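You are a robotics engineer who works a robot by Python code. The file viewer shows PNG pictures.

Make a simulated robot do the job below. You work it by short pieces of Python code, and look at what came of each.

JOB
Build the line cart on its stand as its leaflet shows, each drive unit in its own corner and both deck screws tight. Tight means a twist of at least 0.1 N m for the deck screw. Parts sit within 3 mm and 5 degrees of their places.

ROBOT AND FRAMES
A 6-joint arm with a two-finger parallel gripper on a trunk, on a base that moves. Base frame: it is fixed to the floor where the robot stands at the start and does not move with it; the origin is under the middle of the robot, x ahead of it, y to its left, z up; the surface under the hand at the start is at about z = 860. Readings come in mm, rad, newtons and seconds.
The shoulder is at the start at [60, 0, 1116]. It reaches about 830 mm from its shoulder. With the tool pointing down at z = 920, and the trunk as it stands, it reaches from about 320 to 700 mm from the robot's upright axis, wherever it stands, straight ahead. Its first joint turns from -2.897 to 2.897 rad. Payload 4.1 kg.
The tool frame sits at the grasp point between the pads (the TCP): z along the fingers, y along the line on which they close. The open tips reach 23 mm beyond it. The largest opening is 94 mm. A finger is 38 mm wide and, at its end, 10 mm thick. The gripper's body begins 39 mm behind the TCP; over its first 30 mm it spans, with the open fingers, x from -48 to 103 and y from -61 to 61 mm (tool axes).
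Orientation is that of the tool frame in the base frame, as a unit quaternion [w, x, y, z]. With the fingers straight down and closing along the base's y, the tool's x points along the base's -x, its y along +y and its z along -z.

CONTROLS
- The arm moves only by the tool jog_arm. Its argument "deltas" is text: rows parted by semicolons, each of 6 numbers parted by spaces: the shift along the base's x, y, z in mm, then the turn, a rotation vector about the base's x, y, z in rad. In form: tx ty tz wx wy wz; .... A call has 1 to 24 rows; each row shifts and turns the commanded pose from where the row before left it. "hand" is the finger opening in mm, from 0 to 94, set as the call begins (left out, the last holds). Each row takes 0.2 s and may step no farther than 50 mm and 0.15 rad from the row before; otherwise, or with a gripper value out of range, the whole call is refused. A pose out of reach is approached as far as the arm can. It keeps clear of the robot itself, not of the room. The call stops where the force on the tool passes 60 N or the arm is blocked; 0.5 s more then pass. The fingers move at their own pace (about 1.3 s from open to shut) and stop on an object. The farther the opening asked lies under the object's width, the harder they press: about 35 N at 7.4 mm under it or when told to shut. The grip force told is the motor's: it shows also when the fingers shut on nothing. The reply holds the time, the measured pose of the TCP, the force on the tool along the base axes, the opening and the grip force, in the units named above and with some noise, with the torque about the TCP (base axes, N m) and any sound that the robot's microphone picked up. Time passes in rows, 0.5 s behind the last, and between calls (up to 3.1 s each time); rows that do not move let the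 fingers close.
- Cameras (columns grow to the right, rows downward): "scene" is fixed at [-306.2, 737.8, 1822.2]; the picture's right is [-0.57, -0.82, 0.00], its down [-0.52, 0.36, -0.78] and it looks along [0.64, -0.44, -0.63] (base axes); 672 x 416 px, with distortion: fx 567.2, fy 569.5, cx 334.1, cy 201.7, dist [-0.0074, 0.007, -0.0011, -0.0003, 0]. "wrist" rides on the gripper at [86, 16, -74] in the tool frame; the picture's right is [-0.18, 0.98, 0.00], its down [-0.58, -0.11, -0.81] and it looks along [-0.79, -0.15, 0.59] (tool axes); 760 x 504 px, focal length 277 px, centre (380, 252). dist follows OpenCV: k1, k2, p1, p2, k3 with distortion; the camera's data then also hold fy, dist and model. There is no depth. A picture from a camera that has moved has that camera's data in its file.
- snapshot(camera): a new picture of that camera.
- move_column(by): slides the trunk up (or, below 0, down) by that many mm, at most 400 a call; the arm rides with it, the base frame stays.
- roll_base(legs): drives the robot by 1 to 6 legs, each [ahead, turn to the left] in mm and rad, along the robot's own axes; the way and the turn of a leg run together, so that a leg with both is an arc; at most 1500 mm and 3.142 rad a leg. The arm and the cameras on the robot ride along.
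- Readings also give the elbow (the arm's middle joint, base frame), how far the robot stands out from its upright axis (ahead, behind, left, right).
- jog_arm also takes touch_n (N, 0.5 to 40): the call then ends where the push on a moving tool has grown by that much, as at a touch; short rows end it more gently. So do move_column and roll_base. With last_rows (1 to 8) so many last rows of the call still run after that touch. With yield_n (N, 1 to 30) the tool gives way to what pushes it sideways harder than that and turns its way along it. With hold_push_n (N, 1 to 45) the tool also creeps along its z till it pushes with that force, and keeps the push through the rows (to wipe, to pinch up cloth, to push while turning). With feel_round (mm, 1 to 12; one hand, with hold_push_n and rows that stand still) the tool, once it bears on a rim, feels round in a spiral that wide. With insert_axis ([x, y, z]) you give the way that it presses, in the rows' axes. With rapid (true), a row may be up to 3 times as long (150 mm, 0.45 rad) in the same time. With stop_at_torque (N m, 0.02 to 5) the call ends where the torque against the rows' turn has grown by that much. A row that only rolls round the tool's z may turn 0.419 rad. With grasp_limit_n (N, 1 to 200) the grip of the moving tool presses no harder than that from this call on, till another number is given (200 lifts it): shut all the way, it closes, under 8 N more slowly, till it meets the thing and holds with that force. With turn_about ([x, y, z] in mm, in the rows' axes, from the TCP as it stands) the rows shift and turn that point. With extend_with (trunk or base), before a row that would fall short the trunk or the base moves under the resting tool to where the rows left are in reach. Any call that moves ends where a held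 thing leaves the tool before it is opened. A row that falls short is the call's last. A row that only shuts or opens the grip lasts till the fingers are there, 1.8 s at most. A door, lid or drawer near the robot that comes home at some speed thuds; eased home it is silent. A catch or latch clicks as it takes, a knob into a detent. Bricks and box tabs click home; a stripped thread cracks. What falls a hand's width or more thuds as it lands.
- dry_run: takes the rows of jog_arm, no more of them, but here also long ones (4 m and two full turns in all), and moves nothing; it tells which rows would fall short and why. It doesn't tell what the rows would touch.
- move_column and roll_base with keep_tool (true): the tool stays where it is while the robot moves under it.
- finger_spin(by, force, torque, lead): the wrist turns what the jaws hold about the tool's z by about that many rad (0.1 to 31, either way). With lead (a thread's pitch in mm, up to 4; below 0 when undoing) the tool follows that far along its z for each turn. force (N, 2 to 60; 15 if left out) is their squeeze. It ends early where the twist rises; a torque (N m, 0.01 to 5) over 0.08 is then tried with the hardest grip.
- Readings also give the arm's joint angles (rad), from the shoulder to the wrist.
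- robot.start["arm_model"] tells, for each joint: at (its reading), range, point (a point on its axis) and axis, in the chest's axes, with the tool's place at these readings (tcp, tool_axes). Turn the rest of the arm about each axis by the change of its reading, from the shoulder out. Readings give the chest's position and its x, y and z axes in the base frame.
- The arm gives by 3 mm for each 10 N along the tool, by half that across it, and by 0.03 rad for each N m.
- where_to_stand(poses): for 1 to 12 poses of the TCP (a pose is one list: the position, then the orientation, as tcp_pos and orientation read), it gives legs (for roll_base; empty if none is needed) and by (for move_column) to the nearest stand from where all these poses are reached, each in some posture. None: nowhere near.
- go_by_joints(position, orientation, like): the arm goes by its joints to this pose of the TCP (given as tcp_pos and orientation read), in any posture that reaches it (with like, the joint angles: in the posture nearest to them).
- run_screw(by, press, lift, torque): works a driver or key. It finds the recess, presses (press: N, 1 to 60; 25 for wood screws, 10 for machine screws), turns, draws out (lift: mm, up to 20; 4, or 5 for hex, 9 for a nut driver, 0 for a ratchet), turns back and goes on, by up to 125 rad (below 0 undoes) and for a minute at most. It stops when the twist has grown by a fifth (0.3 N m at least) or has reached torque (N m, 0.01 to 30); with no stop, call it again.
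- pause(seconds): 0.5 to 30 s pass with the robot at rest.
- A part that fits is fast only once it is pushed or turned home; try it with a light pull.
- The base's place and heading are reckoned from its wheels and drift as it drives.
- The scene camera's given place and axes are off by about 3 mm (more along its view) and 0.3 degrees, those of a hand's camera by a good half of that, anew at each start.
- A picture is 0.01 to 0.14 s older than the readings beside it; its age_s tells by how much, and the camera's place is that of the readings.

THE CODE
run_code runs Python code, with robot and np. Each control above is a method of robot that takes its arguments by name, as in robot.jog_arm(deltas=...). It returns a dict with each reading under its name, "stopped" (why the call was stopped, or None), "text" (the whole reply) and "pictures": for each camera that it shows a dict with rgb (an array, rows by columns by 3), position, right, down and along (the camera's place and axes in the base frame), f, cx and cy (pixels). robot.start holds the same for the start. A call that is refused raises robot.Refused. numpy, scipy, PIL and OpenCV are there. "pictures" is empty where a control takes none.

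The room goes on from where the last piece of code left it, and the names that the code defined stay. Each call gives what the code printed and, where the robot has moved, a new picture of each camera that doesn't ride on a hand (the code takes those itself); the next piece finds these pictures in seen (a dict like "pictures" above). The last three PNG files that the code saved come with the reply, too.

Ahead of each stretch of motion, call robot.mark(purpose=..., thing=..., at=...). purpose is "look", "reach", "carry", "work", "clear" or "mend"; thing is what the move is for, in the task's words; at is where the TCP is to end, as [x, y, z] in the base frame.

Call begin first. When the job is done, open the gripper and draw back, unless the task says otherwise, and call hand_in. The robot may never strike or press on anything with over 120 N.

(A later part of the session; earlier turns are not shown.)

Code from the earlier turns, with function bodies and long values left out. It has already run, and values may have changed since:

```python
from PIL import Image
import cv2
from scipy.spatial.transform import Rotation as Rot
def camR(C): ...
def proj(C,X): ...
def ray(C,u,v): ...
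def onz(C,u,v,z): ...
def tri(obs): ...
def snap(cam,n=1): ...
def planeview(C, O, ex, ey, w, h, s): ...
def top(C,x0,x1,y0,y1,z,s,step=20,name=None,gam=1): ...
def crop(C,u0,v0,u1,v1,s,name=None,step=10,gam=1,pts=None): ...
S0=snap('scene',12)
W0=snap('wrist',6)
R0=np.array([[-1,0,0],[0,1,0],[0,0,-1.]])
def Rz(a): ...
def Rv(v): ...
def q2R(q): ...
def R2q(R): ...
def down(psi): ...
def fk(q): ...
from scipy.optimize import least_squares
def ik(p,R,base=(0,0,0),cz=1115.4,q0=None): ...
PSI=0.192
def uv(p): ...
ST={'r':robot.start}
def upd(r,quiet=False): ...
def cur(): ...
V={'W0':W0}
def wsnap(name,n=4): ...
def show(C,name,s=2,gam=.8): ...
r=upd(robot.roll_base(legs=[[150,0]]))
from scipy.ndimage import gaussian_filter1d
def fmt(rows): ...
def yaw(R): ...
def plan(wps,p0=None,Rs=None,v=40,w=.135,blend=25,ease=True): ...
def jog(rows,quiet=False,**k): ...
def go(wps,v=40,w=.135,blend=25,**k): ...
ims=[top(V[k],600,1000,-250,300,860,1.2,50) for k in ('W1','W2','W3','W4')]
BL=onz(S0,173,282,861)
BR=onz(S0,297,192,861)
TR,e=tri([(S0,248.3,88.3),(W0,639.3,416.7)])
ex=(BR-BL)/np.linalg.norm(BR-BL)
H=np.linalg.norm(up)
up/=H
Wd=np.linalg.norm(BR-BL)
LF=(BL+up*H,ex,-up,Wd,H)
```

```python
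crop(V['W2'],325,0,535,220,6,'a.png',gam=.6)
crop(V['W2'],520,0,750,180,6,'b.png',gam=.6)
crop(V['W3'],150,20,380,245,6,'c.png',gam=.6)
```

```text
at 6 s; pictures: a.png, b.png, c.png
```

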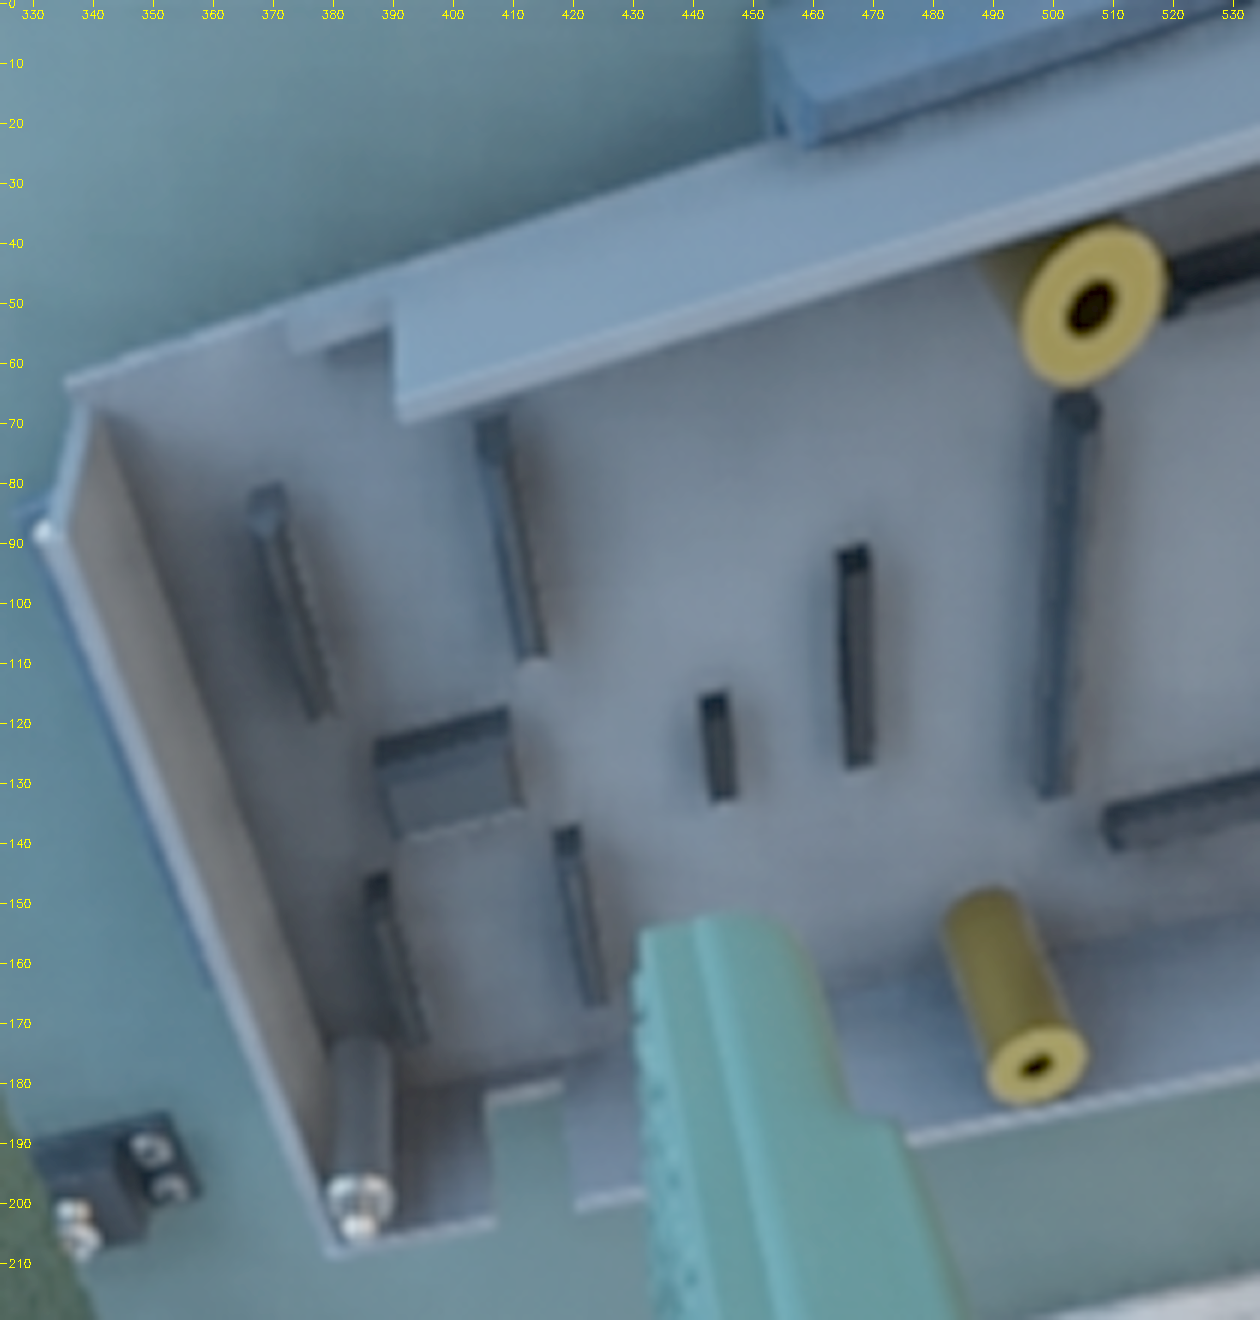

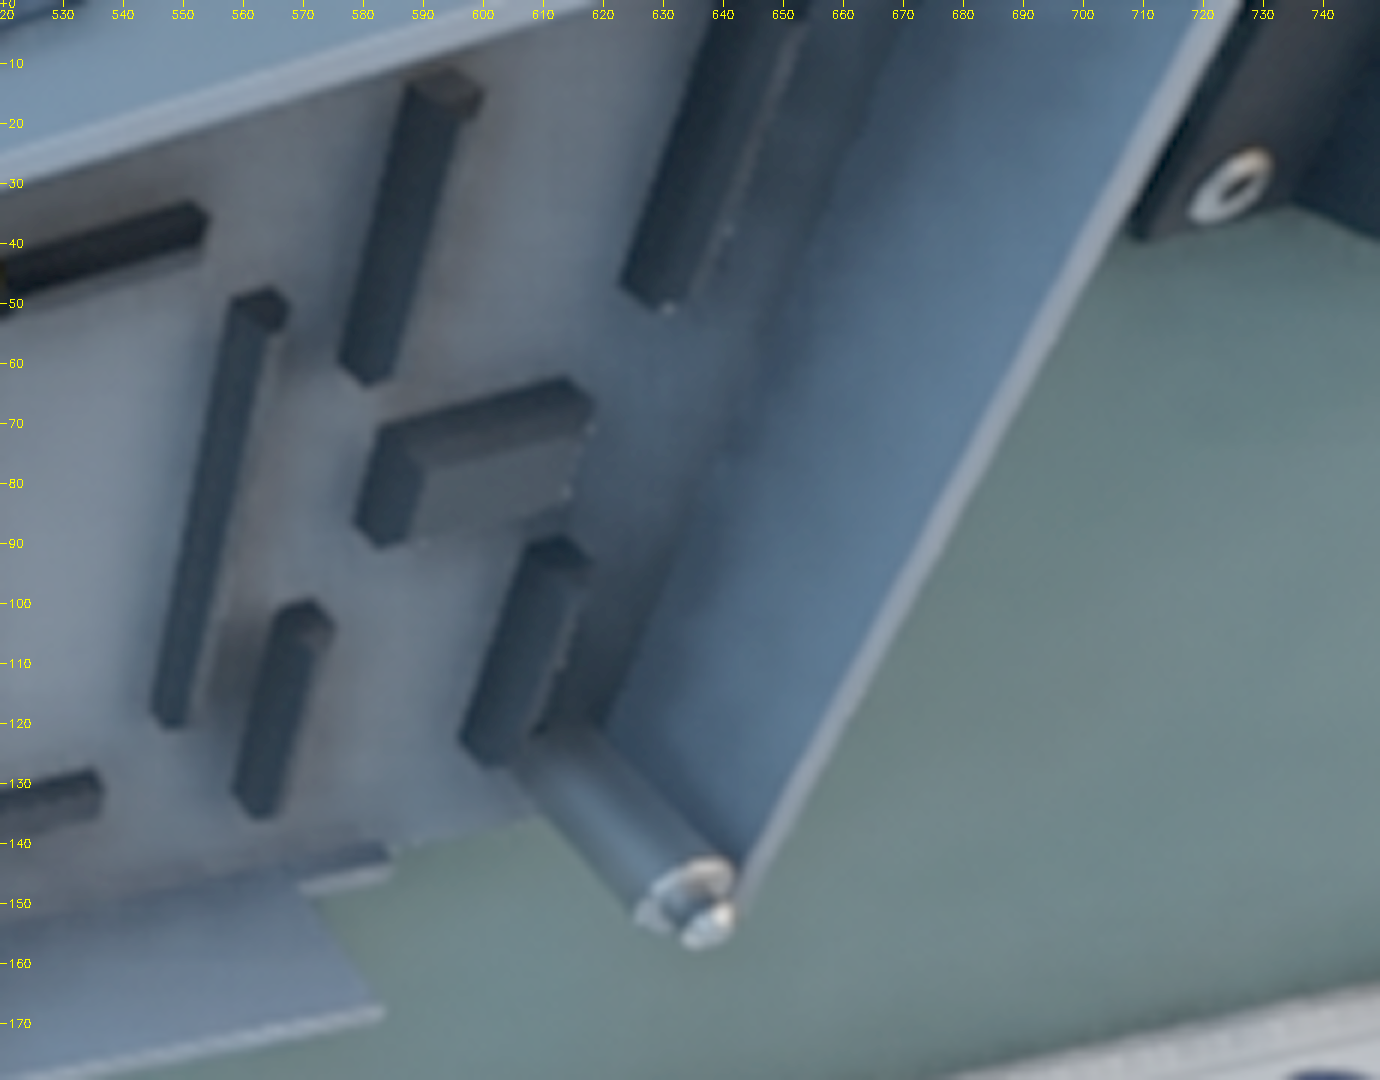

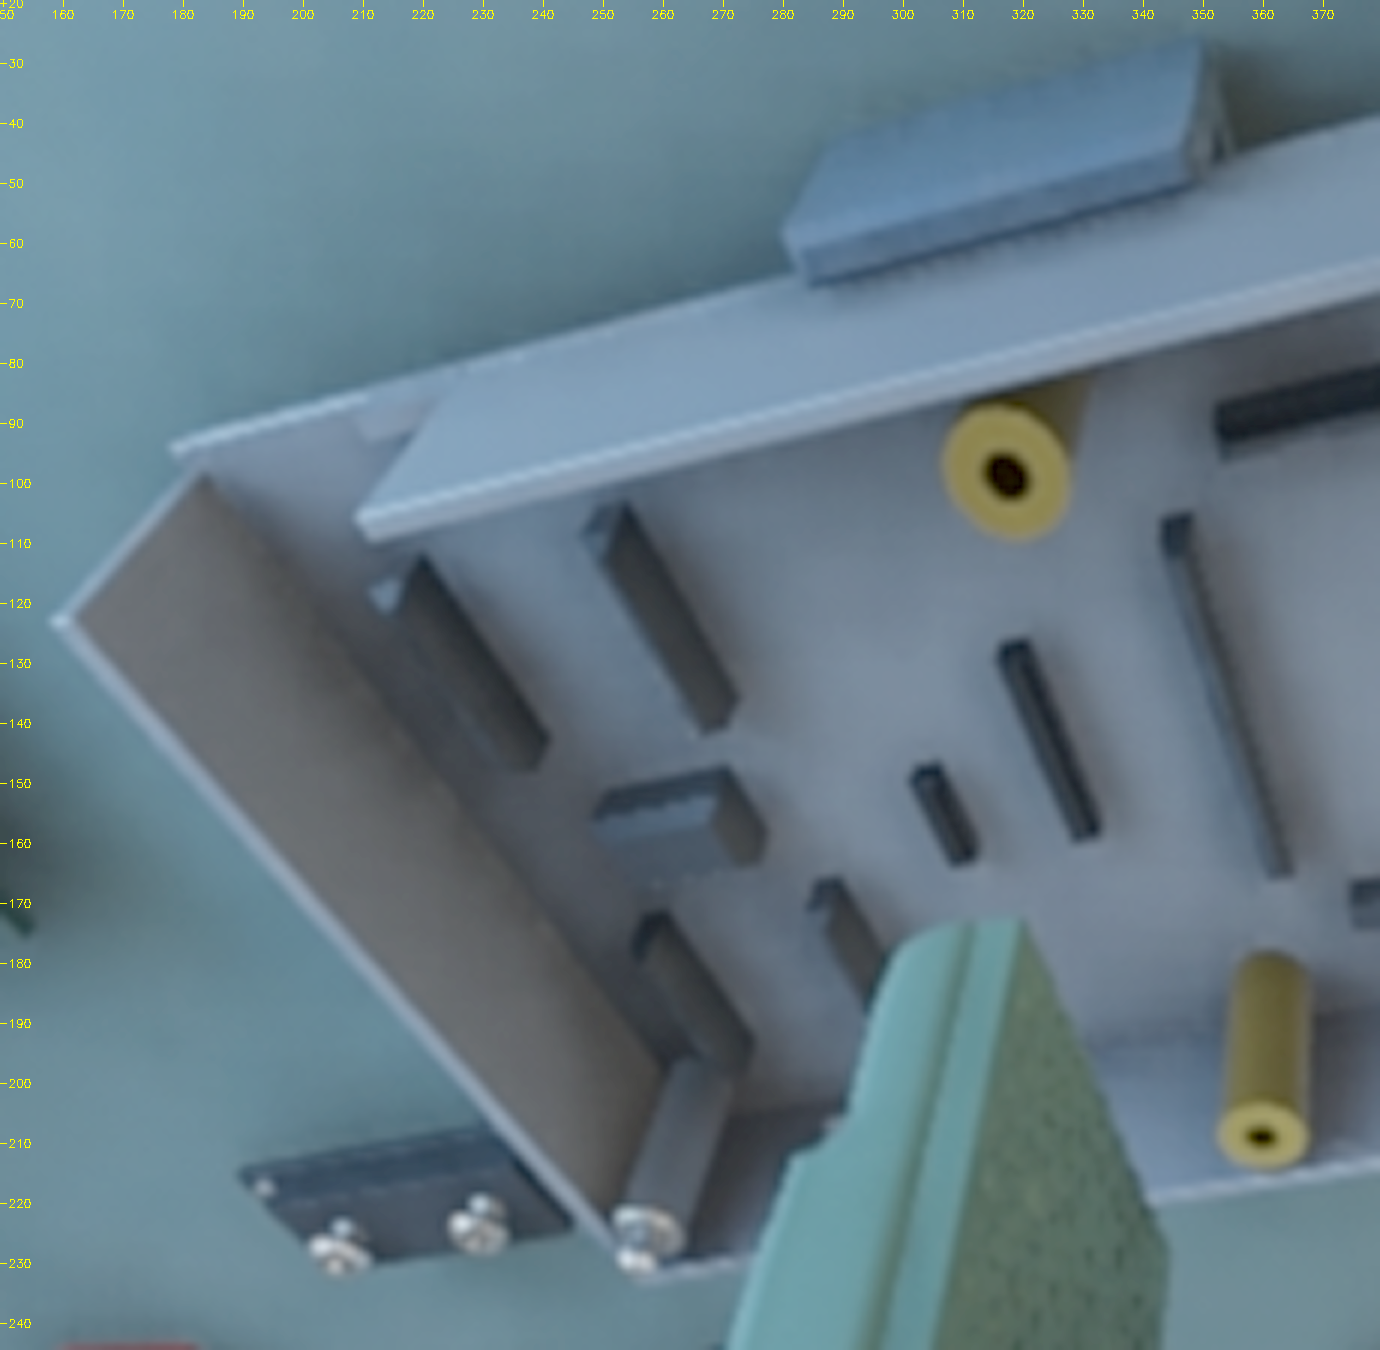

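```python
crop(V['W3'],340,0,590,220,6,'a.png',gam=.6)
crop(V['W4'],100,40,375,265,5,'b.png',gam=.6)
crop(V['W4'],380,0,680,150,5,'c.png',gam=.6)
```

```text
at 6 s; pictures: a.png, b.png, c.png
```

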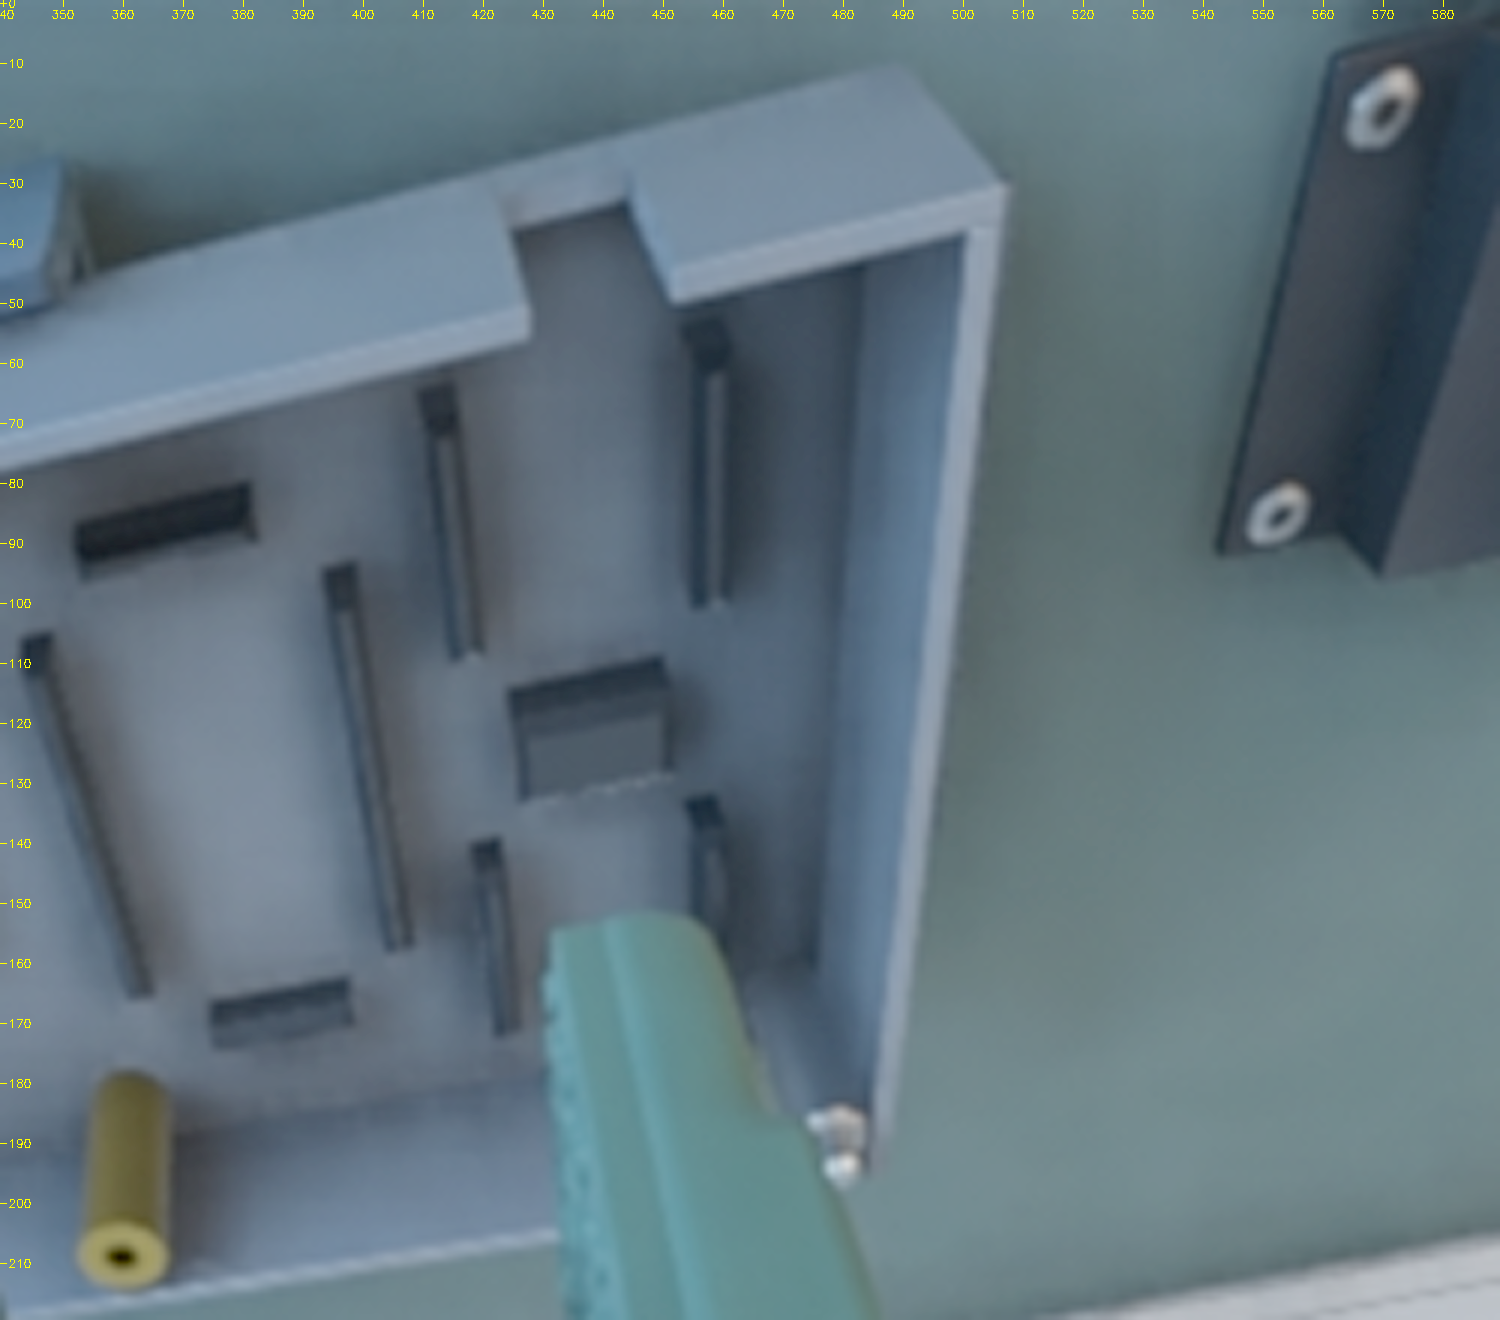

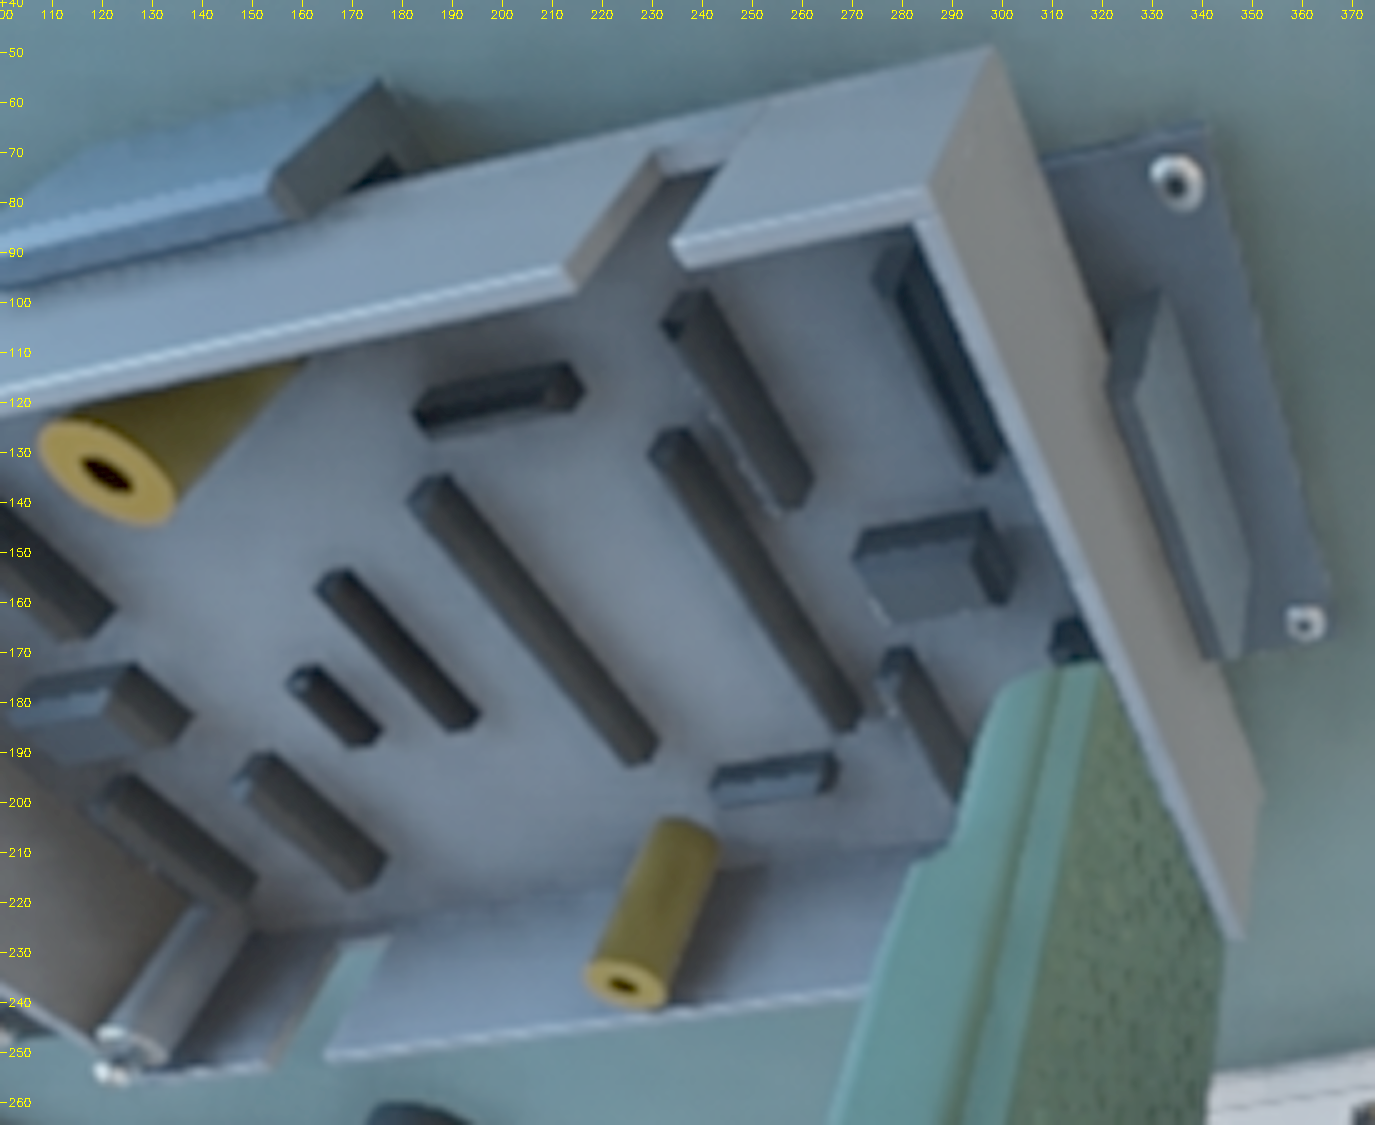

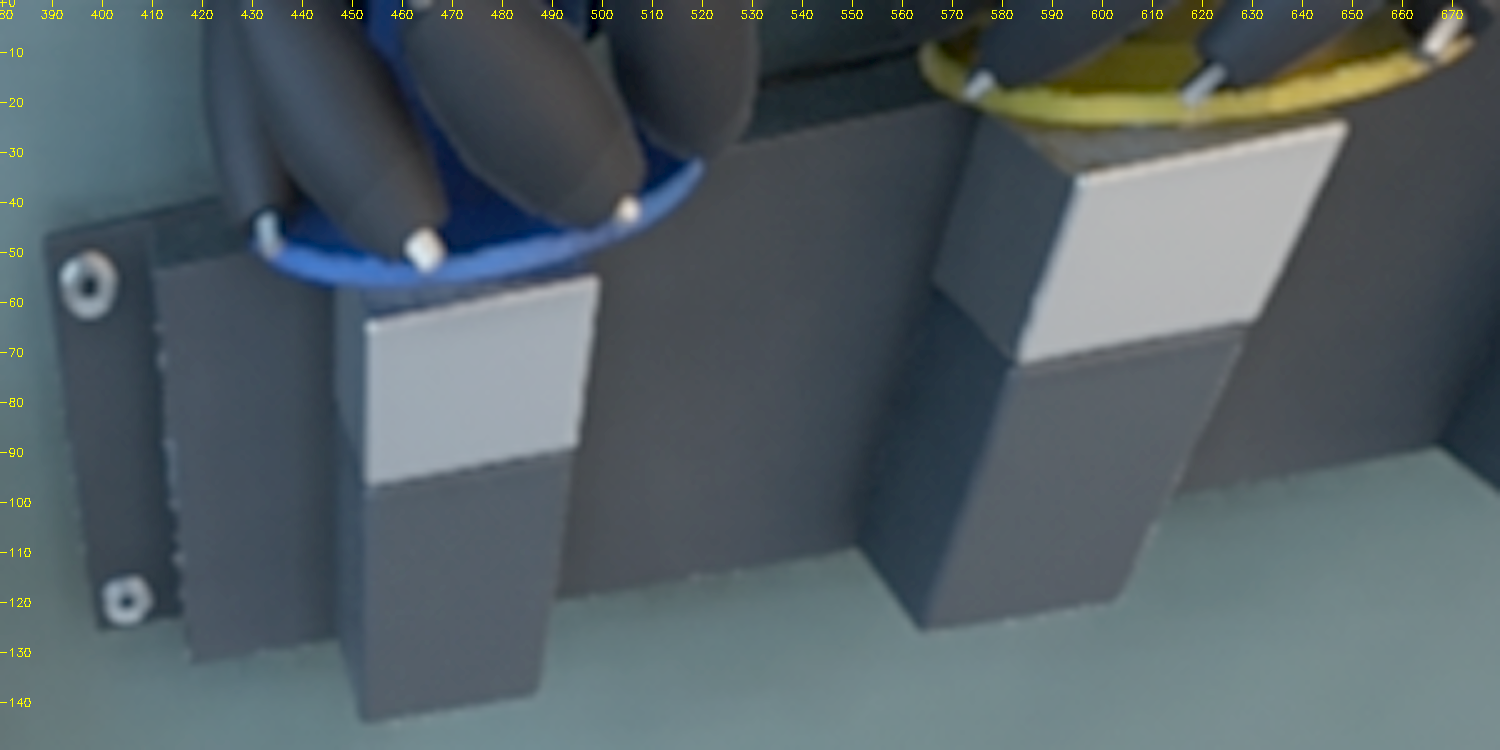

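```python
OBS={}
def add(view,u0,v0,s,**pts):
    for n,(X,Y) in pts.items(): OBS.setdefault(n,{})[view]=(u0+X/s-.5,v0+Y/s-.5)
add('W2',325,0,6,postN=(1092,307),postF=(1035,1065),NRtop=(44,533),nwR=(400,423),FR=(328,1257),fnR=(495,1226),fnL=(577,1211),pinR=(359,1227),NRb=(66,381))
add('W2',520,0,6,pinL=(707,926),rsF=(1235,187),fwL=(384,1018))
add('W3',150,20,6,postN=(1006,476),postF=(1261,1136),NRtop=(60,621),nwR=(371,541),pinR=(636,1260),NRb=(170,447))
add('W3',340,0,6,NL=(1010,184),nnL=(674,304),nnR=(530,339),rsN=(1386,111),rsF=(1281,517),pinL=(842,1168),NLb=(901,62))
add('W4',100,40,5,postN=(106,473),postF=(624,986),NL=(929,184),NLb=(992,46),nnL=(688,269),nnR=(577,291),FL=(1243,935),fnR=(272,1069),fnL=(328,1060),pinR=(112,1074),ssN=(1177,187),ssF=(1304,624))
add('W4',380,0,5,rsN=(90,286),rsF=(128,602),B2a=(367,322),B2b=(599,276),B2c=(579,445),B2d=(366,486),B2e=(362,722),B2f=(538,691),Y2a=(1078,177),Y2b=(1348,121),Y2c=(1254,320),Y2d=(1017,364),Y2e=(921,631),Y2f=(1116,599))
for n,o in OBS.items():
    if len(o)>1:
        X,e=tri([(V[k],*p) for k,p in o.items()]); print(n,X,uv(X),np.round(e,2))
for k in V:
    C=V[k];p,R=C['tcp']; print(k,R.T@(C['position']-p),(camR(C)@R).ravel()*1000)
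def fingerpts(C,gap):
    p,R=C['tcp']; return [p+R@np.array([x,y*gap/2,z]) for x in (19,-19) for y in (1,-1) for z in (23,)]
crop(V['W4'],240,130,540,310,5,'a.png',pts=fingerpts(V['W4'],45.3))
crop(V['W1'],200,120,580,310,4,'b.png',pts=fingerpts(V['W1'],94.1))
crop(V['W3'],580,0,760,120,7,'c.png',gam=.6)
```

```text
postN [505.82  86.36 921.98] [513.   -11.75 921.98] [0.74 0.83 0.27]
postF [610.24 106.24 922.16] [619.3  -12.16 922.16] [0.91 0.99 0.34]
NRtop [521.42 -34.46 917.31] [ 505.26 -133.33  917.31] [1.01 1.01]
nwR [512.03  10.04 919.3 ] [504.54 -87.85 919.3 ] [0.84 0.84]
fnR [638.43  19.96 921.31] [ 630.51 -102.23  921.31] [0.16 0.16]
fnL [634.95  34.12 921.93] [629.79 -87.67 921.93] [0.17 0.17]
pinR [630.86  -3.17 928.08] [ 618.66 -123.49  928.08] [0.75 0.96 0.4 ]
NRb [518.12 -34.91 879.32] [ 501.94 -133.14  879.32] [0.85 0.85]
pinL [591.21 217.98 926.16] [621.94 101.16 926.16] [0.61 0.61]
rsF [526.68 275.08 865.1 ] [569.49 169.52 865.1 ] [1.21 1.18 0.43]
NL [471.15 202.58 924.07] [501.15 108.96 924.07] [0.17 0.17]
nnL [480.   172.73 923.89] [504.15  77.97 923.89] [0.16 0.16]
nnR [482.59 158.86 923.7 ] [504.04  63.85 923.7 ] [0.23 0.23]
rsN [481.2  266.05 867.23] [523.12 169.33 867.23] [0.19 0.19]
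NLb [471.45 202.22 883.26] [501.37 108.54 883.26] [0.16 0.16]
W0 [ 87.8  17.1 -74.4] [-185.63  982.62   -1.87 -581.1  -111.31 -806.18 -792.38 -148.56  591.66]
W1 [ 88.54  17.52 -72.5 ] [-185.04  982.73    0.51 -580.38 -108.86 -807.04 -793.05 -149.63  590.5 ]
W2 [ 88.13  15.46 -72.49] [-182.41  983.22   -0.78 -580.83 -108.39 -806.78 -793.32 -146.71  590.86]
W3 [ 87.93  16.48 -74.05] [-184.19  982.89   -0.55 -580.11 -109.16 -807.19 -793.44 -148.35  590.29]
W4 [ 86.94  15.68 -74.89] [-188.05  982.16   -1.92 -580.34 -112.69 -806.54 -792.36 -150.56  591.18]
at 6 s; pictures: a.png, b.png, c.png
```

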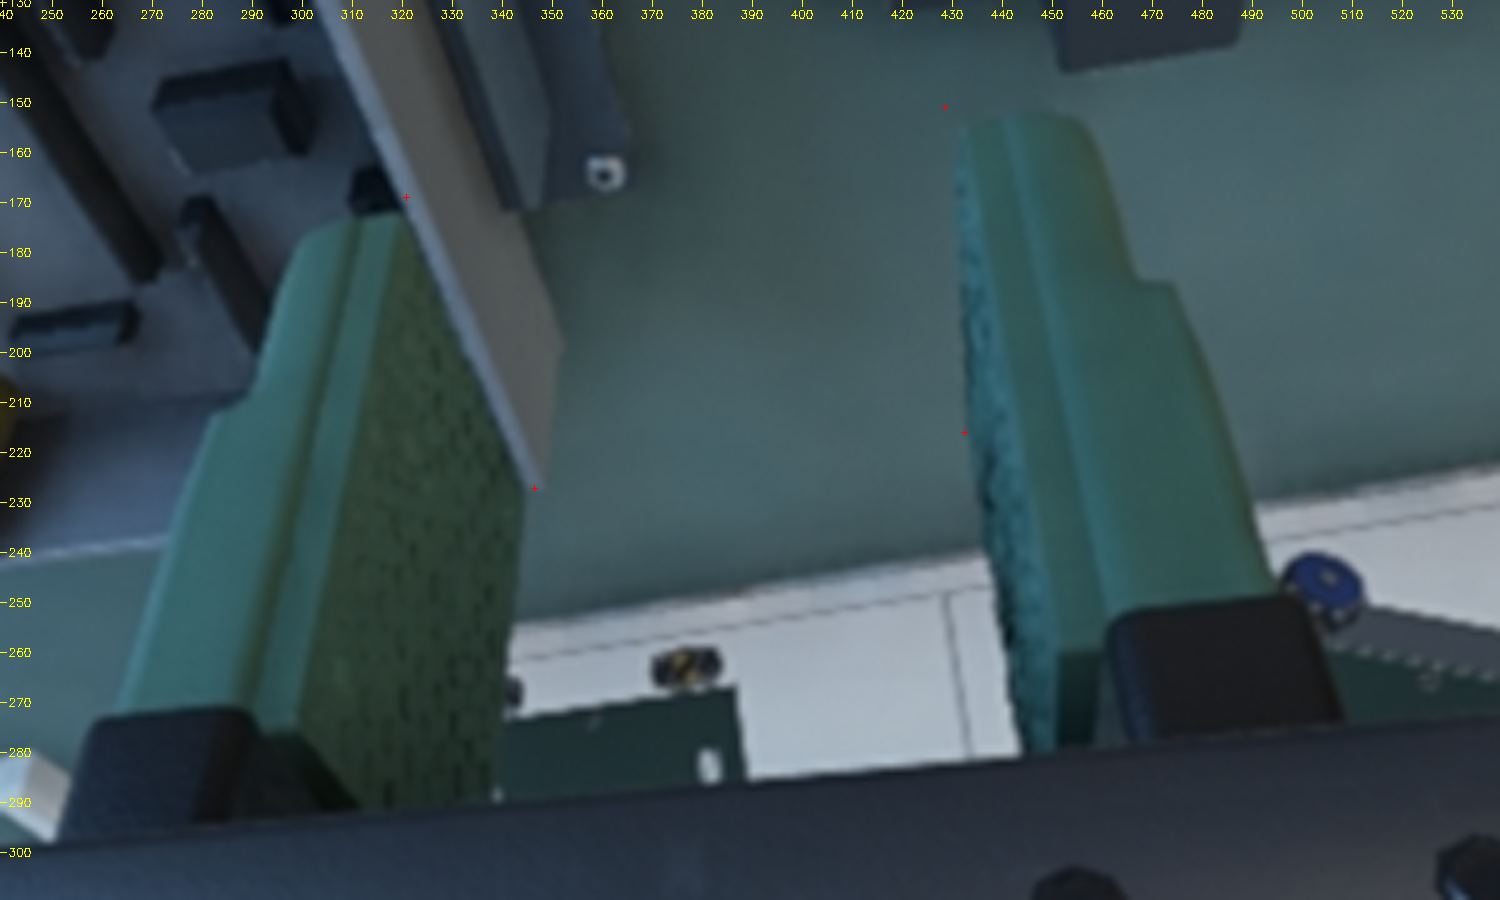

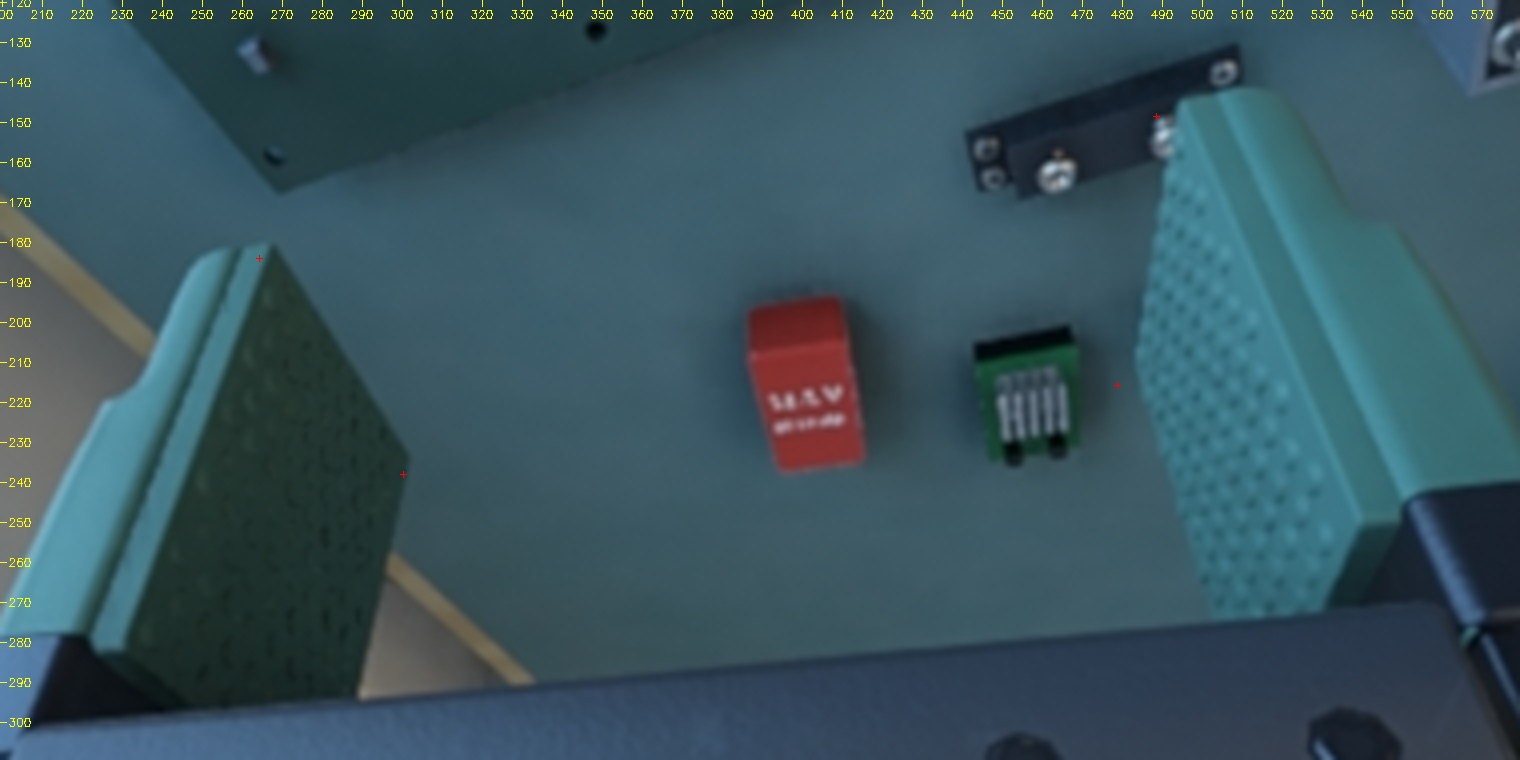

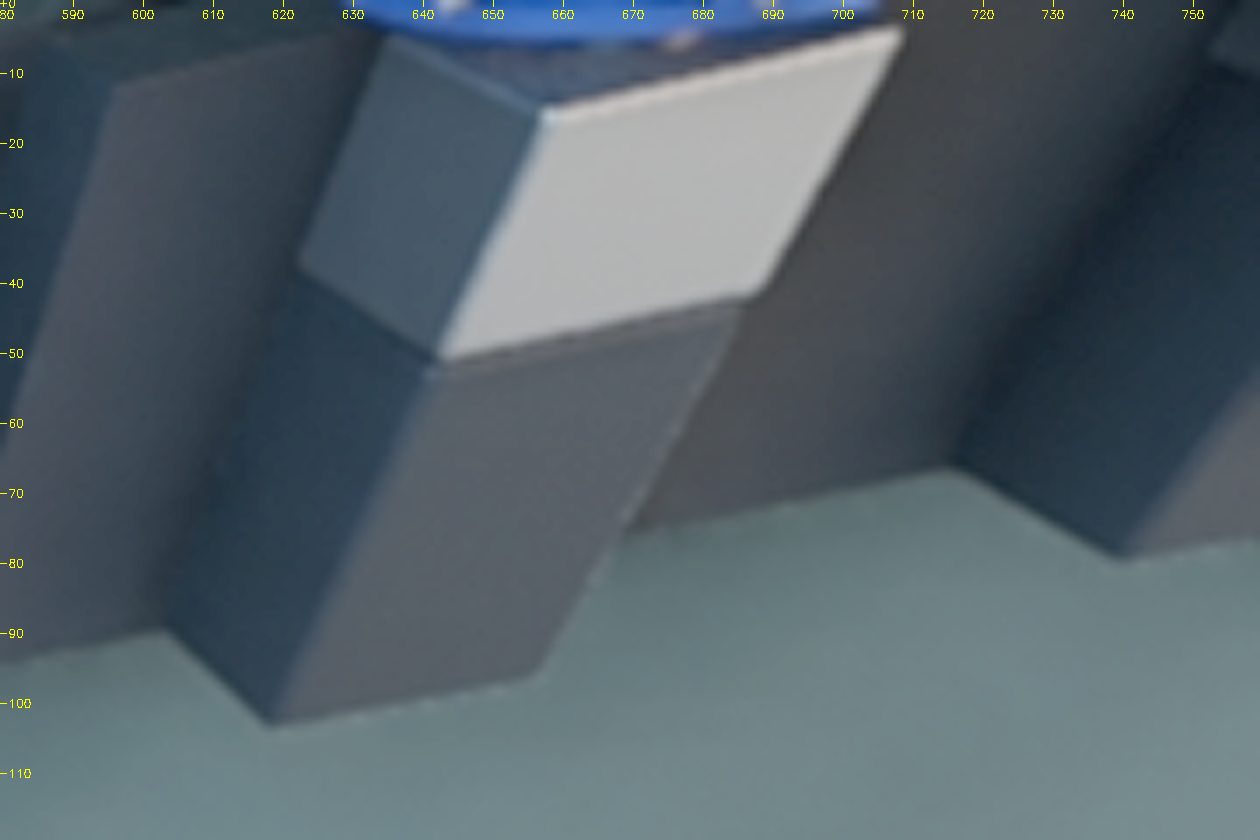

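```python
print(ST['r']['pictures'].keys()); print(ST['r']['text'])
print(V['W4']['position'],V['W4']['along']*1000,V['W4']['right']*1000)
for i in range(3):
    r=robot.snapshot(camera='wrist');C=r['pictures']['wrist']; print(r['taken'],C['position'],C['along']*1000,C['right']*1000,C['age_s'])
C=wsnap('W4b')
g=lambda C:cv2.cvtColor(C['rgb'],cv2.COLOR_RGB2GRAY).astype(np.float32)
print(cv2.phaseCorrelate(g(V['W4'])[0:140,100:700],g(C)[0:140,100:700]))
print(robot.dry_run(deltas='0 0 0 0 0 0'))
```

```text
dict_keys([])
t: 6.2
tcp_pos: [494.2, 254.7, 1014.8]
orientation: [0.001, -0.095, 0.996, -0.001]
contact_force: [-0.1, 0.2, 0.0]
moment: [-0.02, -0.01, -0.01]
finger_gap: 45.3
gripper_force: 0.1
joint angles: [-0.738, 0.265, 0.0, 2.1, -0.003, 0.775, 0.55]
elbow: [297.7, 78.4, 1410.1]
joints allow a turn about the tool's z of: [2.443, -3.491]
trunk travel left (down, up): [-546.0, 44.0]
robot x, y, heading: [149.8, 0.8, -0.003]
stands out: [397.0, 255.0, 312.0, 268.0]
chest position: [152.3, -0.3, 1115.9]
chest axes: [[1.0, -0.0019, 0.0], [0.0019, 1.0, -0.0001], [0.0, 0.0001, 1.0]]
[ 405.7  253.8 1089.5] [ 807.8    0.9 -589.4] [  -1.  1000.     0.1]
 [ 405.7  253.8 1089.5] [ 807.8    0.9 -589.4] [  -1.  1000.     0.1] 0.105
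 [ 405.7  253.8 1089.5] [ 807.8    0.9 -589.4] [  -1.  1000.     0.1] 0.105
 [ 405.7  253.8 1089.5] [ 807.8    0.9 -589.4] [  -1.  1000.     0.1] 0.105
((0.014476831288902758, 0.0032492633776826096), 0.969544541394269)
{'stopped': None, 'text': 'every row is in reach', 'every row is in reach': '', 'pictures': {}}
at 6 s; pictures: scene
```

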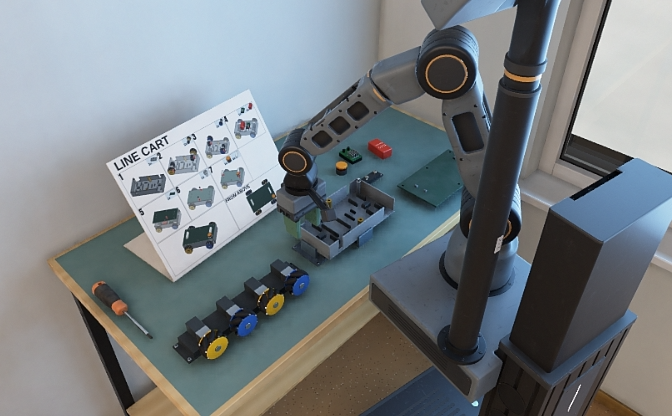

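```python
add('W3',580,0,7,B2a=(543,108),B2b=(905,27),B2c=(760,292),B2d=(438,360),B2e=(272,728),B2f=(538,675))
V['S0']=S0
for n,p in dict(postF=(328.5,199.9),postN=(360.2,218.9),pinL=(296.5,219.3),pinR=(358,178.4),Y2f=(243.5,282.5),Y2e=(252,276.3),Y2c=(254,290.4),Y2d=(262.8,284),B2f=(269.8,264.3),B2e=(278,258.6),B2c=(280.2,271.8),B2d=(288.5,265.6)).items(): OBS[n]['S0']=p
SIG={'S0':(4,.007),'W2':(1.5,.004),'W3':(1.5,.004),'W4':(.6,.002)}
def adj(C,d):
    D=dict(C); R=camR(C)@Rv(d[3:]).T; D['right'],D['down'],D['along']=R; D['position']=np.array(C['position'])+d[:3]; return D
def BA(views,verbose=True):
    names=[n for n,o in OBS.items() if sum(k in views for k in o)>1]
    X0=np.array([tri([(V[k],*p) for k,p in OBS[n].items() if k in views])[0] for n in names])
    nv=len(views)
    idx={k:[i for i,n in enumerate(names) if k in OBS[n]] for k in views}
    ob={k:np.array([OBS[names[i]][k] for i in idx[k]]) for k in views}
    def f(x):
        X=x[6*nv:].reshape(-1,3);res=[]
        for j,k in enumerate(views):
            d=x[6*j:6*j+6]; s=SIG.get(k,(.3,.001))
            res+= [d[:3]/s[0],d[3:]/s[1]]
            if idx[k]: res.append(((proj(adj(V[k],d),X[idx[k]])-ob[k])/.35).ravel())
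        return np.concatenate(res)
    s=least_squares(f,np.r_[np.zeros(6*nv),X0.ravel()],x_scale='jac',loss='soft_l1',f_scale=2)
    A={k:adj(V[k],s.x[6*j:6*j+6]) for j,k in enumerate(views)}
    X=dict(zip(names,s.x[6*nv:].reshape(-1,3)))
    if verbose:
        for j,k in enumerate(views): print(k,s.x[6*j:6*j+3],s.x[6*j+3:6*j+6]*1000)
        for n in names: print(n,X[n],uv(X[n]),[round(float(np.linalg.norm(proj(A[k],X[n])[0]-p)),1) for k,p in OBS[n].items() if k in views])
    return A,X
A,X=BA(['S0','W2','W3','W4'])
zt=X['B2c'][2]
for n in 'abcdef': print(n,uv(onz(A['W4'],*OBS['Y2'+n]['W4'],zt)))
```

```text
S0 [ 1.33 -0.08  0.64] [  5.25  -3.05 -10.52]
W2 [ 0.97 -0.08 -0.5 ] [ 0.31 -1.23 -0.23]
W3 [ 0.17 -0.54 -0.57] [-2.79  1.04 -2.27]
W4 [-0.21  0.1   0.16] [-0.28 -0.18  1.05]
postN [506.21  85.71 921.82] [513.26 -12.46 921.82] [0.2, 0.1, 0.1, 0.0]
postF [610.88 105.57 921.73] [619.8  -12.94 921.73] [0.2, 0.1, 0.3, 0.1]
NRtop [520.85 -34.13 919.12] [ 504.77 -132.89  919.12] [0.3, 0.3]
nwR [511.68   9.89 920.88] [504.16 -87.94 920.88] [0.1, 0.1]
fnR [639.09  19.84 921.39] [ 631.13 -102.48  921.39] [0.0, 0.0]
fnL [635.6   33.96 922.01] [630.4  -87.95 922.01] [0.4, 0.4]
pinR [631.06  -3.68 928.16] [ 618.77 -124.04  928.16] [0.1, 0.3, 0.2, 0.2]
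NRb [517.49 -34.52 881.78] [ 501.39 -132.64  881.78] [0.1, 0.1]
pinL [590.17 215.59 927.67] [620.46  99.01 927.67] [0.3, 0.3, 0.3]
rsF [527.68 275.08 863.57] [570.48 169.33 863.57] [0.3, 0.2, 0.1]
NL [471.83 201.94 921.82] [501.7  108.2  921.82] [0.1, 0.1]
nnL [480.66 171.83 921.94] [504.62  76.95 921.94] [0.1, 0.1]
nnR [483.22 157.83 921.87] [504.46  62.72 921.87] [0.0, 0.0]
rsN [482.36 266.39 863.04] [524.33 169.45 863.04] [0.1, 0.1]
NLb [472.15 201.56 880.4 ] [501.94 107.75 880.4 ] [0.0, 0.0]
B2a [472.53 297.3  902.13] [520.58 201.67 902.13] [0.3, 0.3]
B2b [467.68 323.05 902.78] [520.73 227.87 902.78] [0.1, 0.1]
B2c [486.19 326.91 902.72] [539.64 228.13 902.72] [0.2, 0.2, 0.4]
B2d [490.81 300.95 903.19] [539.22 201.77 903.19] [0.1, 0.2, 0.1]
B2e [524.7  307.81 902.99] [573.8  202.03 902.99] [0.2, 0.1, 0.3]
B2f [520.   332.58 902.66] [573.9  227.24 902.66] [0.2, 0.2, 0.2]
Y2c [471.56 401.2  903.98] [539.45 303.84 903.98] [0.0, 0.2]
Y2d [476.41 376.33 903.64] [539.47 278.5  903.64] [0.0, 0.0]
Y2e [510.77 383.72 902.39] [574.61 279.21 902.39] [0.1, 0.2]
Y2f [505.92 407.99 902.63] [574.48 303.96 902.63] [0.0, 0.0]
a [520.93 278.37 902.72]
b [520.98 304.77 902.72]
c [540.11 304.75 902.72]
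d [539.93 279.03 902.72]
e [574.33 278.99 902.72]
f [574.41 303.89 902.72]
at 6 s; pictures: none, as the robot has not moved
```

```python
add('W3',340,0,6,blkL1=(507,689),blkL2=(663,655),bnb1=(76,522),bnb2=(250,481),bfb1=(208,1001),bfb2=(349,976))
add('W4',100,40,5,blkL1=(866,525),blkL2=(988,509),bnb1=(433,384),bnb2=(572,362),bfb1=(722,765),bfb2=(831,750))
add('W2',520,0,6,blkL1=(378,425),blkL2=(569,375),bnb2=(193,200),bfb2=(96,766))
A,X=BA(['S0','W2','W3','W4'],False)
for n in ('blkL1','blkL2','bnb1','bnb2','bfb1','bfb2'): print(n,uv(X[n]))
CH={'o':np.r_[((X['postN']+X['postF'])/2)[:2],0],'psi':PSI-.002}
def c2w(p): return CH['o']+Rz(CH['psi'])@np.array(p,float)
def w2c(p): return Rz(-CH['psi'])@(np.array(p,float)-CH['o'])
def ctop(C,u0,u1,v0,v1,z,s,step=10,name=None,gam=.6):
    Rm=Rz(CH['psi'])
    im=planeview(C,c2w([u1,v1,z]),-Rm[:,1],-Rm[:,0],v1-v0,u1-u0,s)
    im=(255*(im/255.)**gam).astype(np.uint8).copy()
    for x in np.arange(np.ceil(u0/step)*step,u1,step):
        r=int((u1-x)*s); cv2.putText(im,str(int(x)),(2,r+4),0,.4,(255,255,0),1)
        for y in np.arange(np.ceil(v0/step)*step,v1,step): cv2.circle(im,(int((v1-y)*s),r),1,(255,0,255),-1)
    for y in np.arange(np.ceil(v0/step)*step,v1,step):
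        c=int((v1-y)*s); cv2.putText(im,str(int(y)),(c-12,12),0,.4,(255,255,0),1)
    if name: Image.fromarray(im).save(name)
    return im
for n in X: print(n,w2c(X[n]))
ctop(A['W3'],-70,75,-125,125,883,6,name='a.png')
ctop(A['W2'],-70,75,-125,125,883,6,name='b.png')
```

```text
blkL1 [561.01  59.09 881.99]
blkL2 [560.7   80.93 883.33]
bnb1 [526.56   5.84 881.54]
bnb2 [526.82  29.61 882.45]
bfb1 [603.74   5.17 881.45]
bfb2 [602.63  29.53 883.44]
postN [-53.33   0.13 921.63]
postF [ 53.33  -0.13 921.55]
NRtop [ -61.53 -120.54  918.74]
nwR [-62.19 -75.51 920.42]
fnR [ 64.87 -89.79 921.19]
fnL [ 64.1  -75.24 921.82]
pinR [  52.55 -111.37  927.97]
NRb [ -64.89 -120.29  881.34]
pinL [ 53.87 112.02 927.37]
rsF [  3.6  182.21 863.28]
NL [-65.26 120.93 922.  ]
nnL [-62.28  89.73 922.11]
nnR [-62.4   75.51 922.03]
rsN [-42.72 182.17 863.14]
NLb [-65.   120.48 880.56]
B2a [-46.54 214.36 902.22]
B2b [-46.42 240.57 902.82]
B2c [-27.52 240.88 902.76]
B2d [-27.9  214.51 903.25]
B2e [  6.67 214.85 903.05]
B2f [  6.74 240.06 902.69]
Y2c [-27.85 316.6  903.97]
Y2d [-27.78 291.26 903.63]
Y2e [  7.36 292.04 902.38]
Y2f [  7.17 316.79 902.62]
blkL1 [ -5.78  71.86 881.99]
blkL2 [ -6.14  93.7  883.33]
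bnb1 [-40.13  18.55 881.54]
bnb2 [-39.92  42.32 882.45]
bfb1 [ 37.06  18.03 881.45]
bfb2 [ 35.89  42.39 883.44]
at 6 s; pictures: a.png, b.png
```

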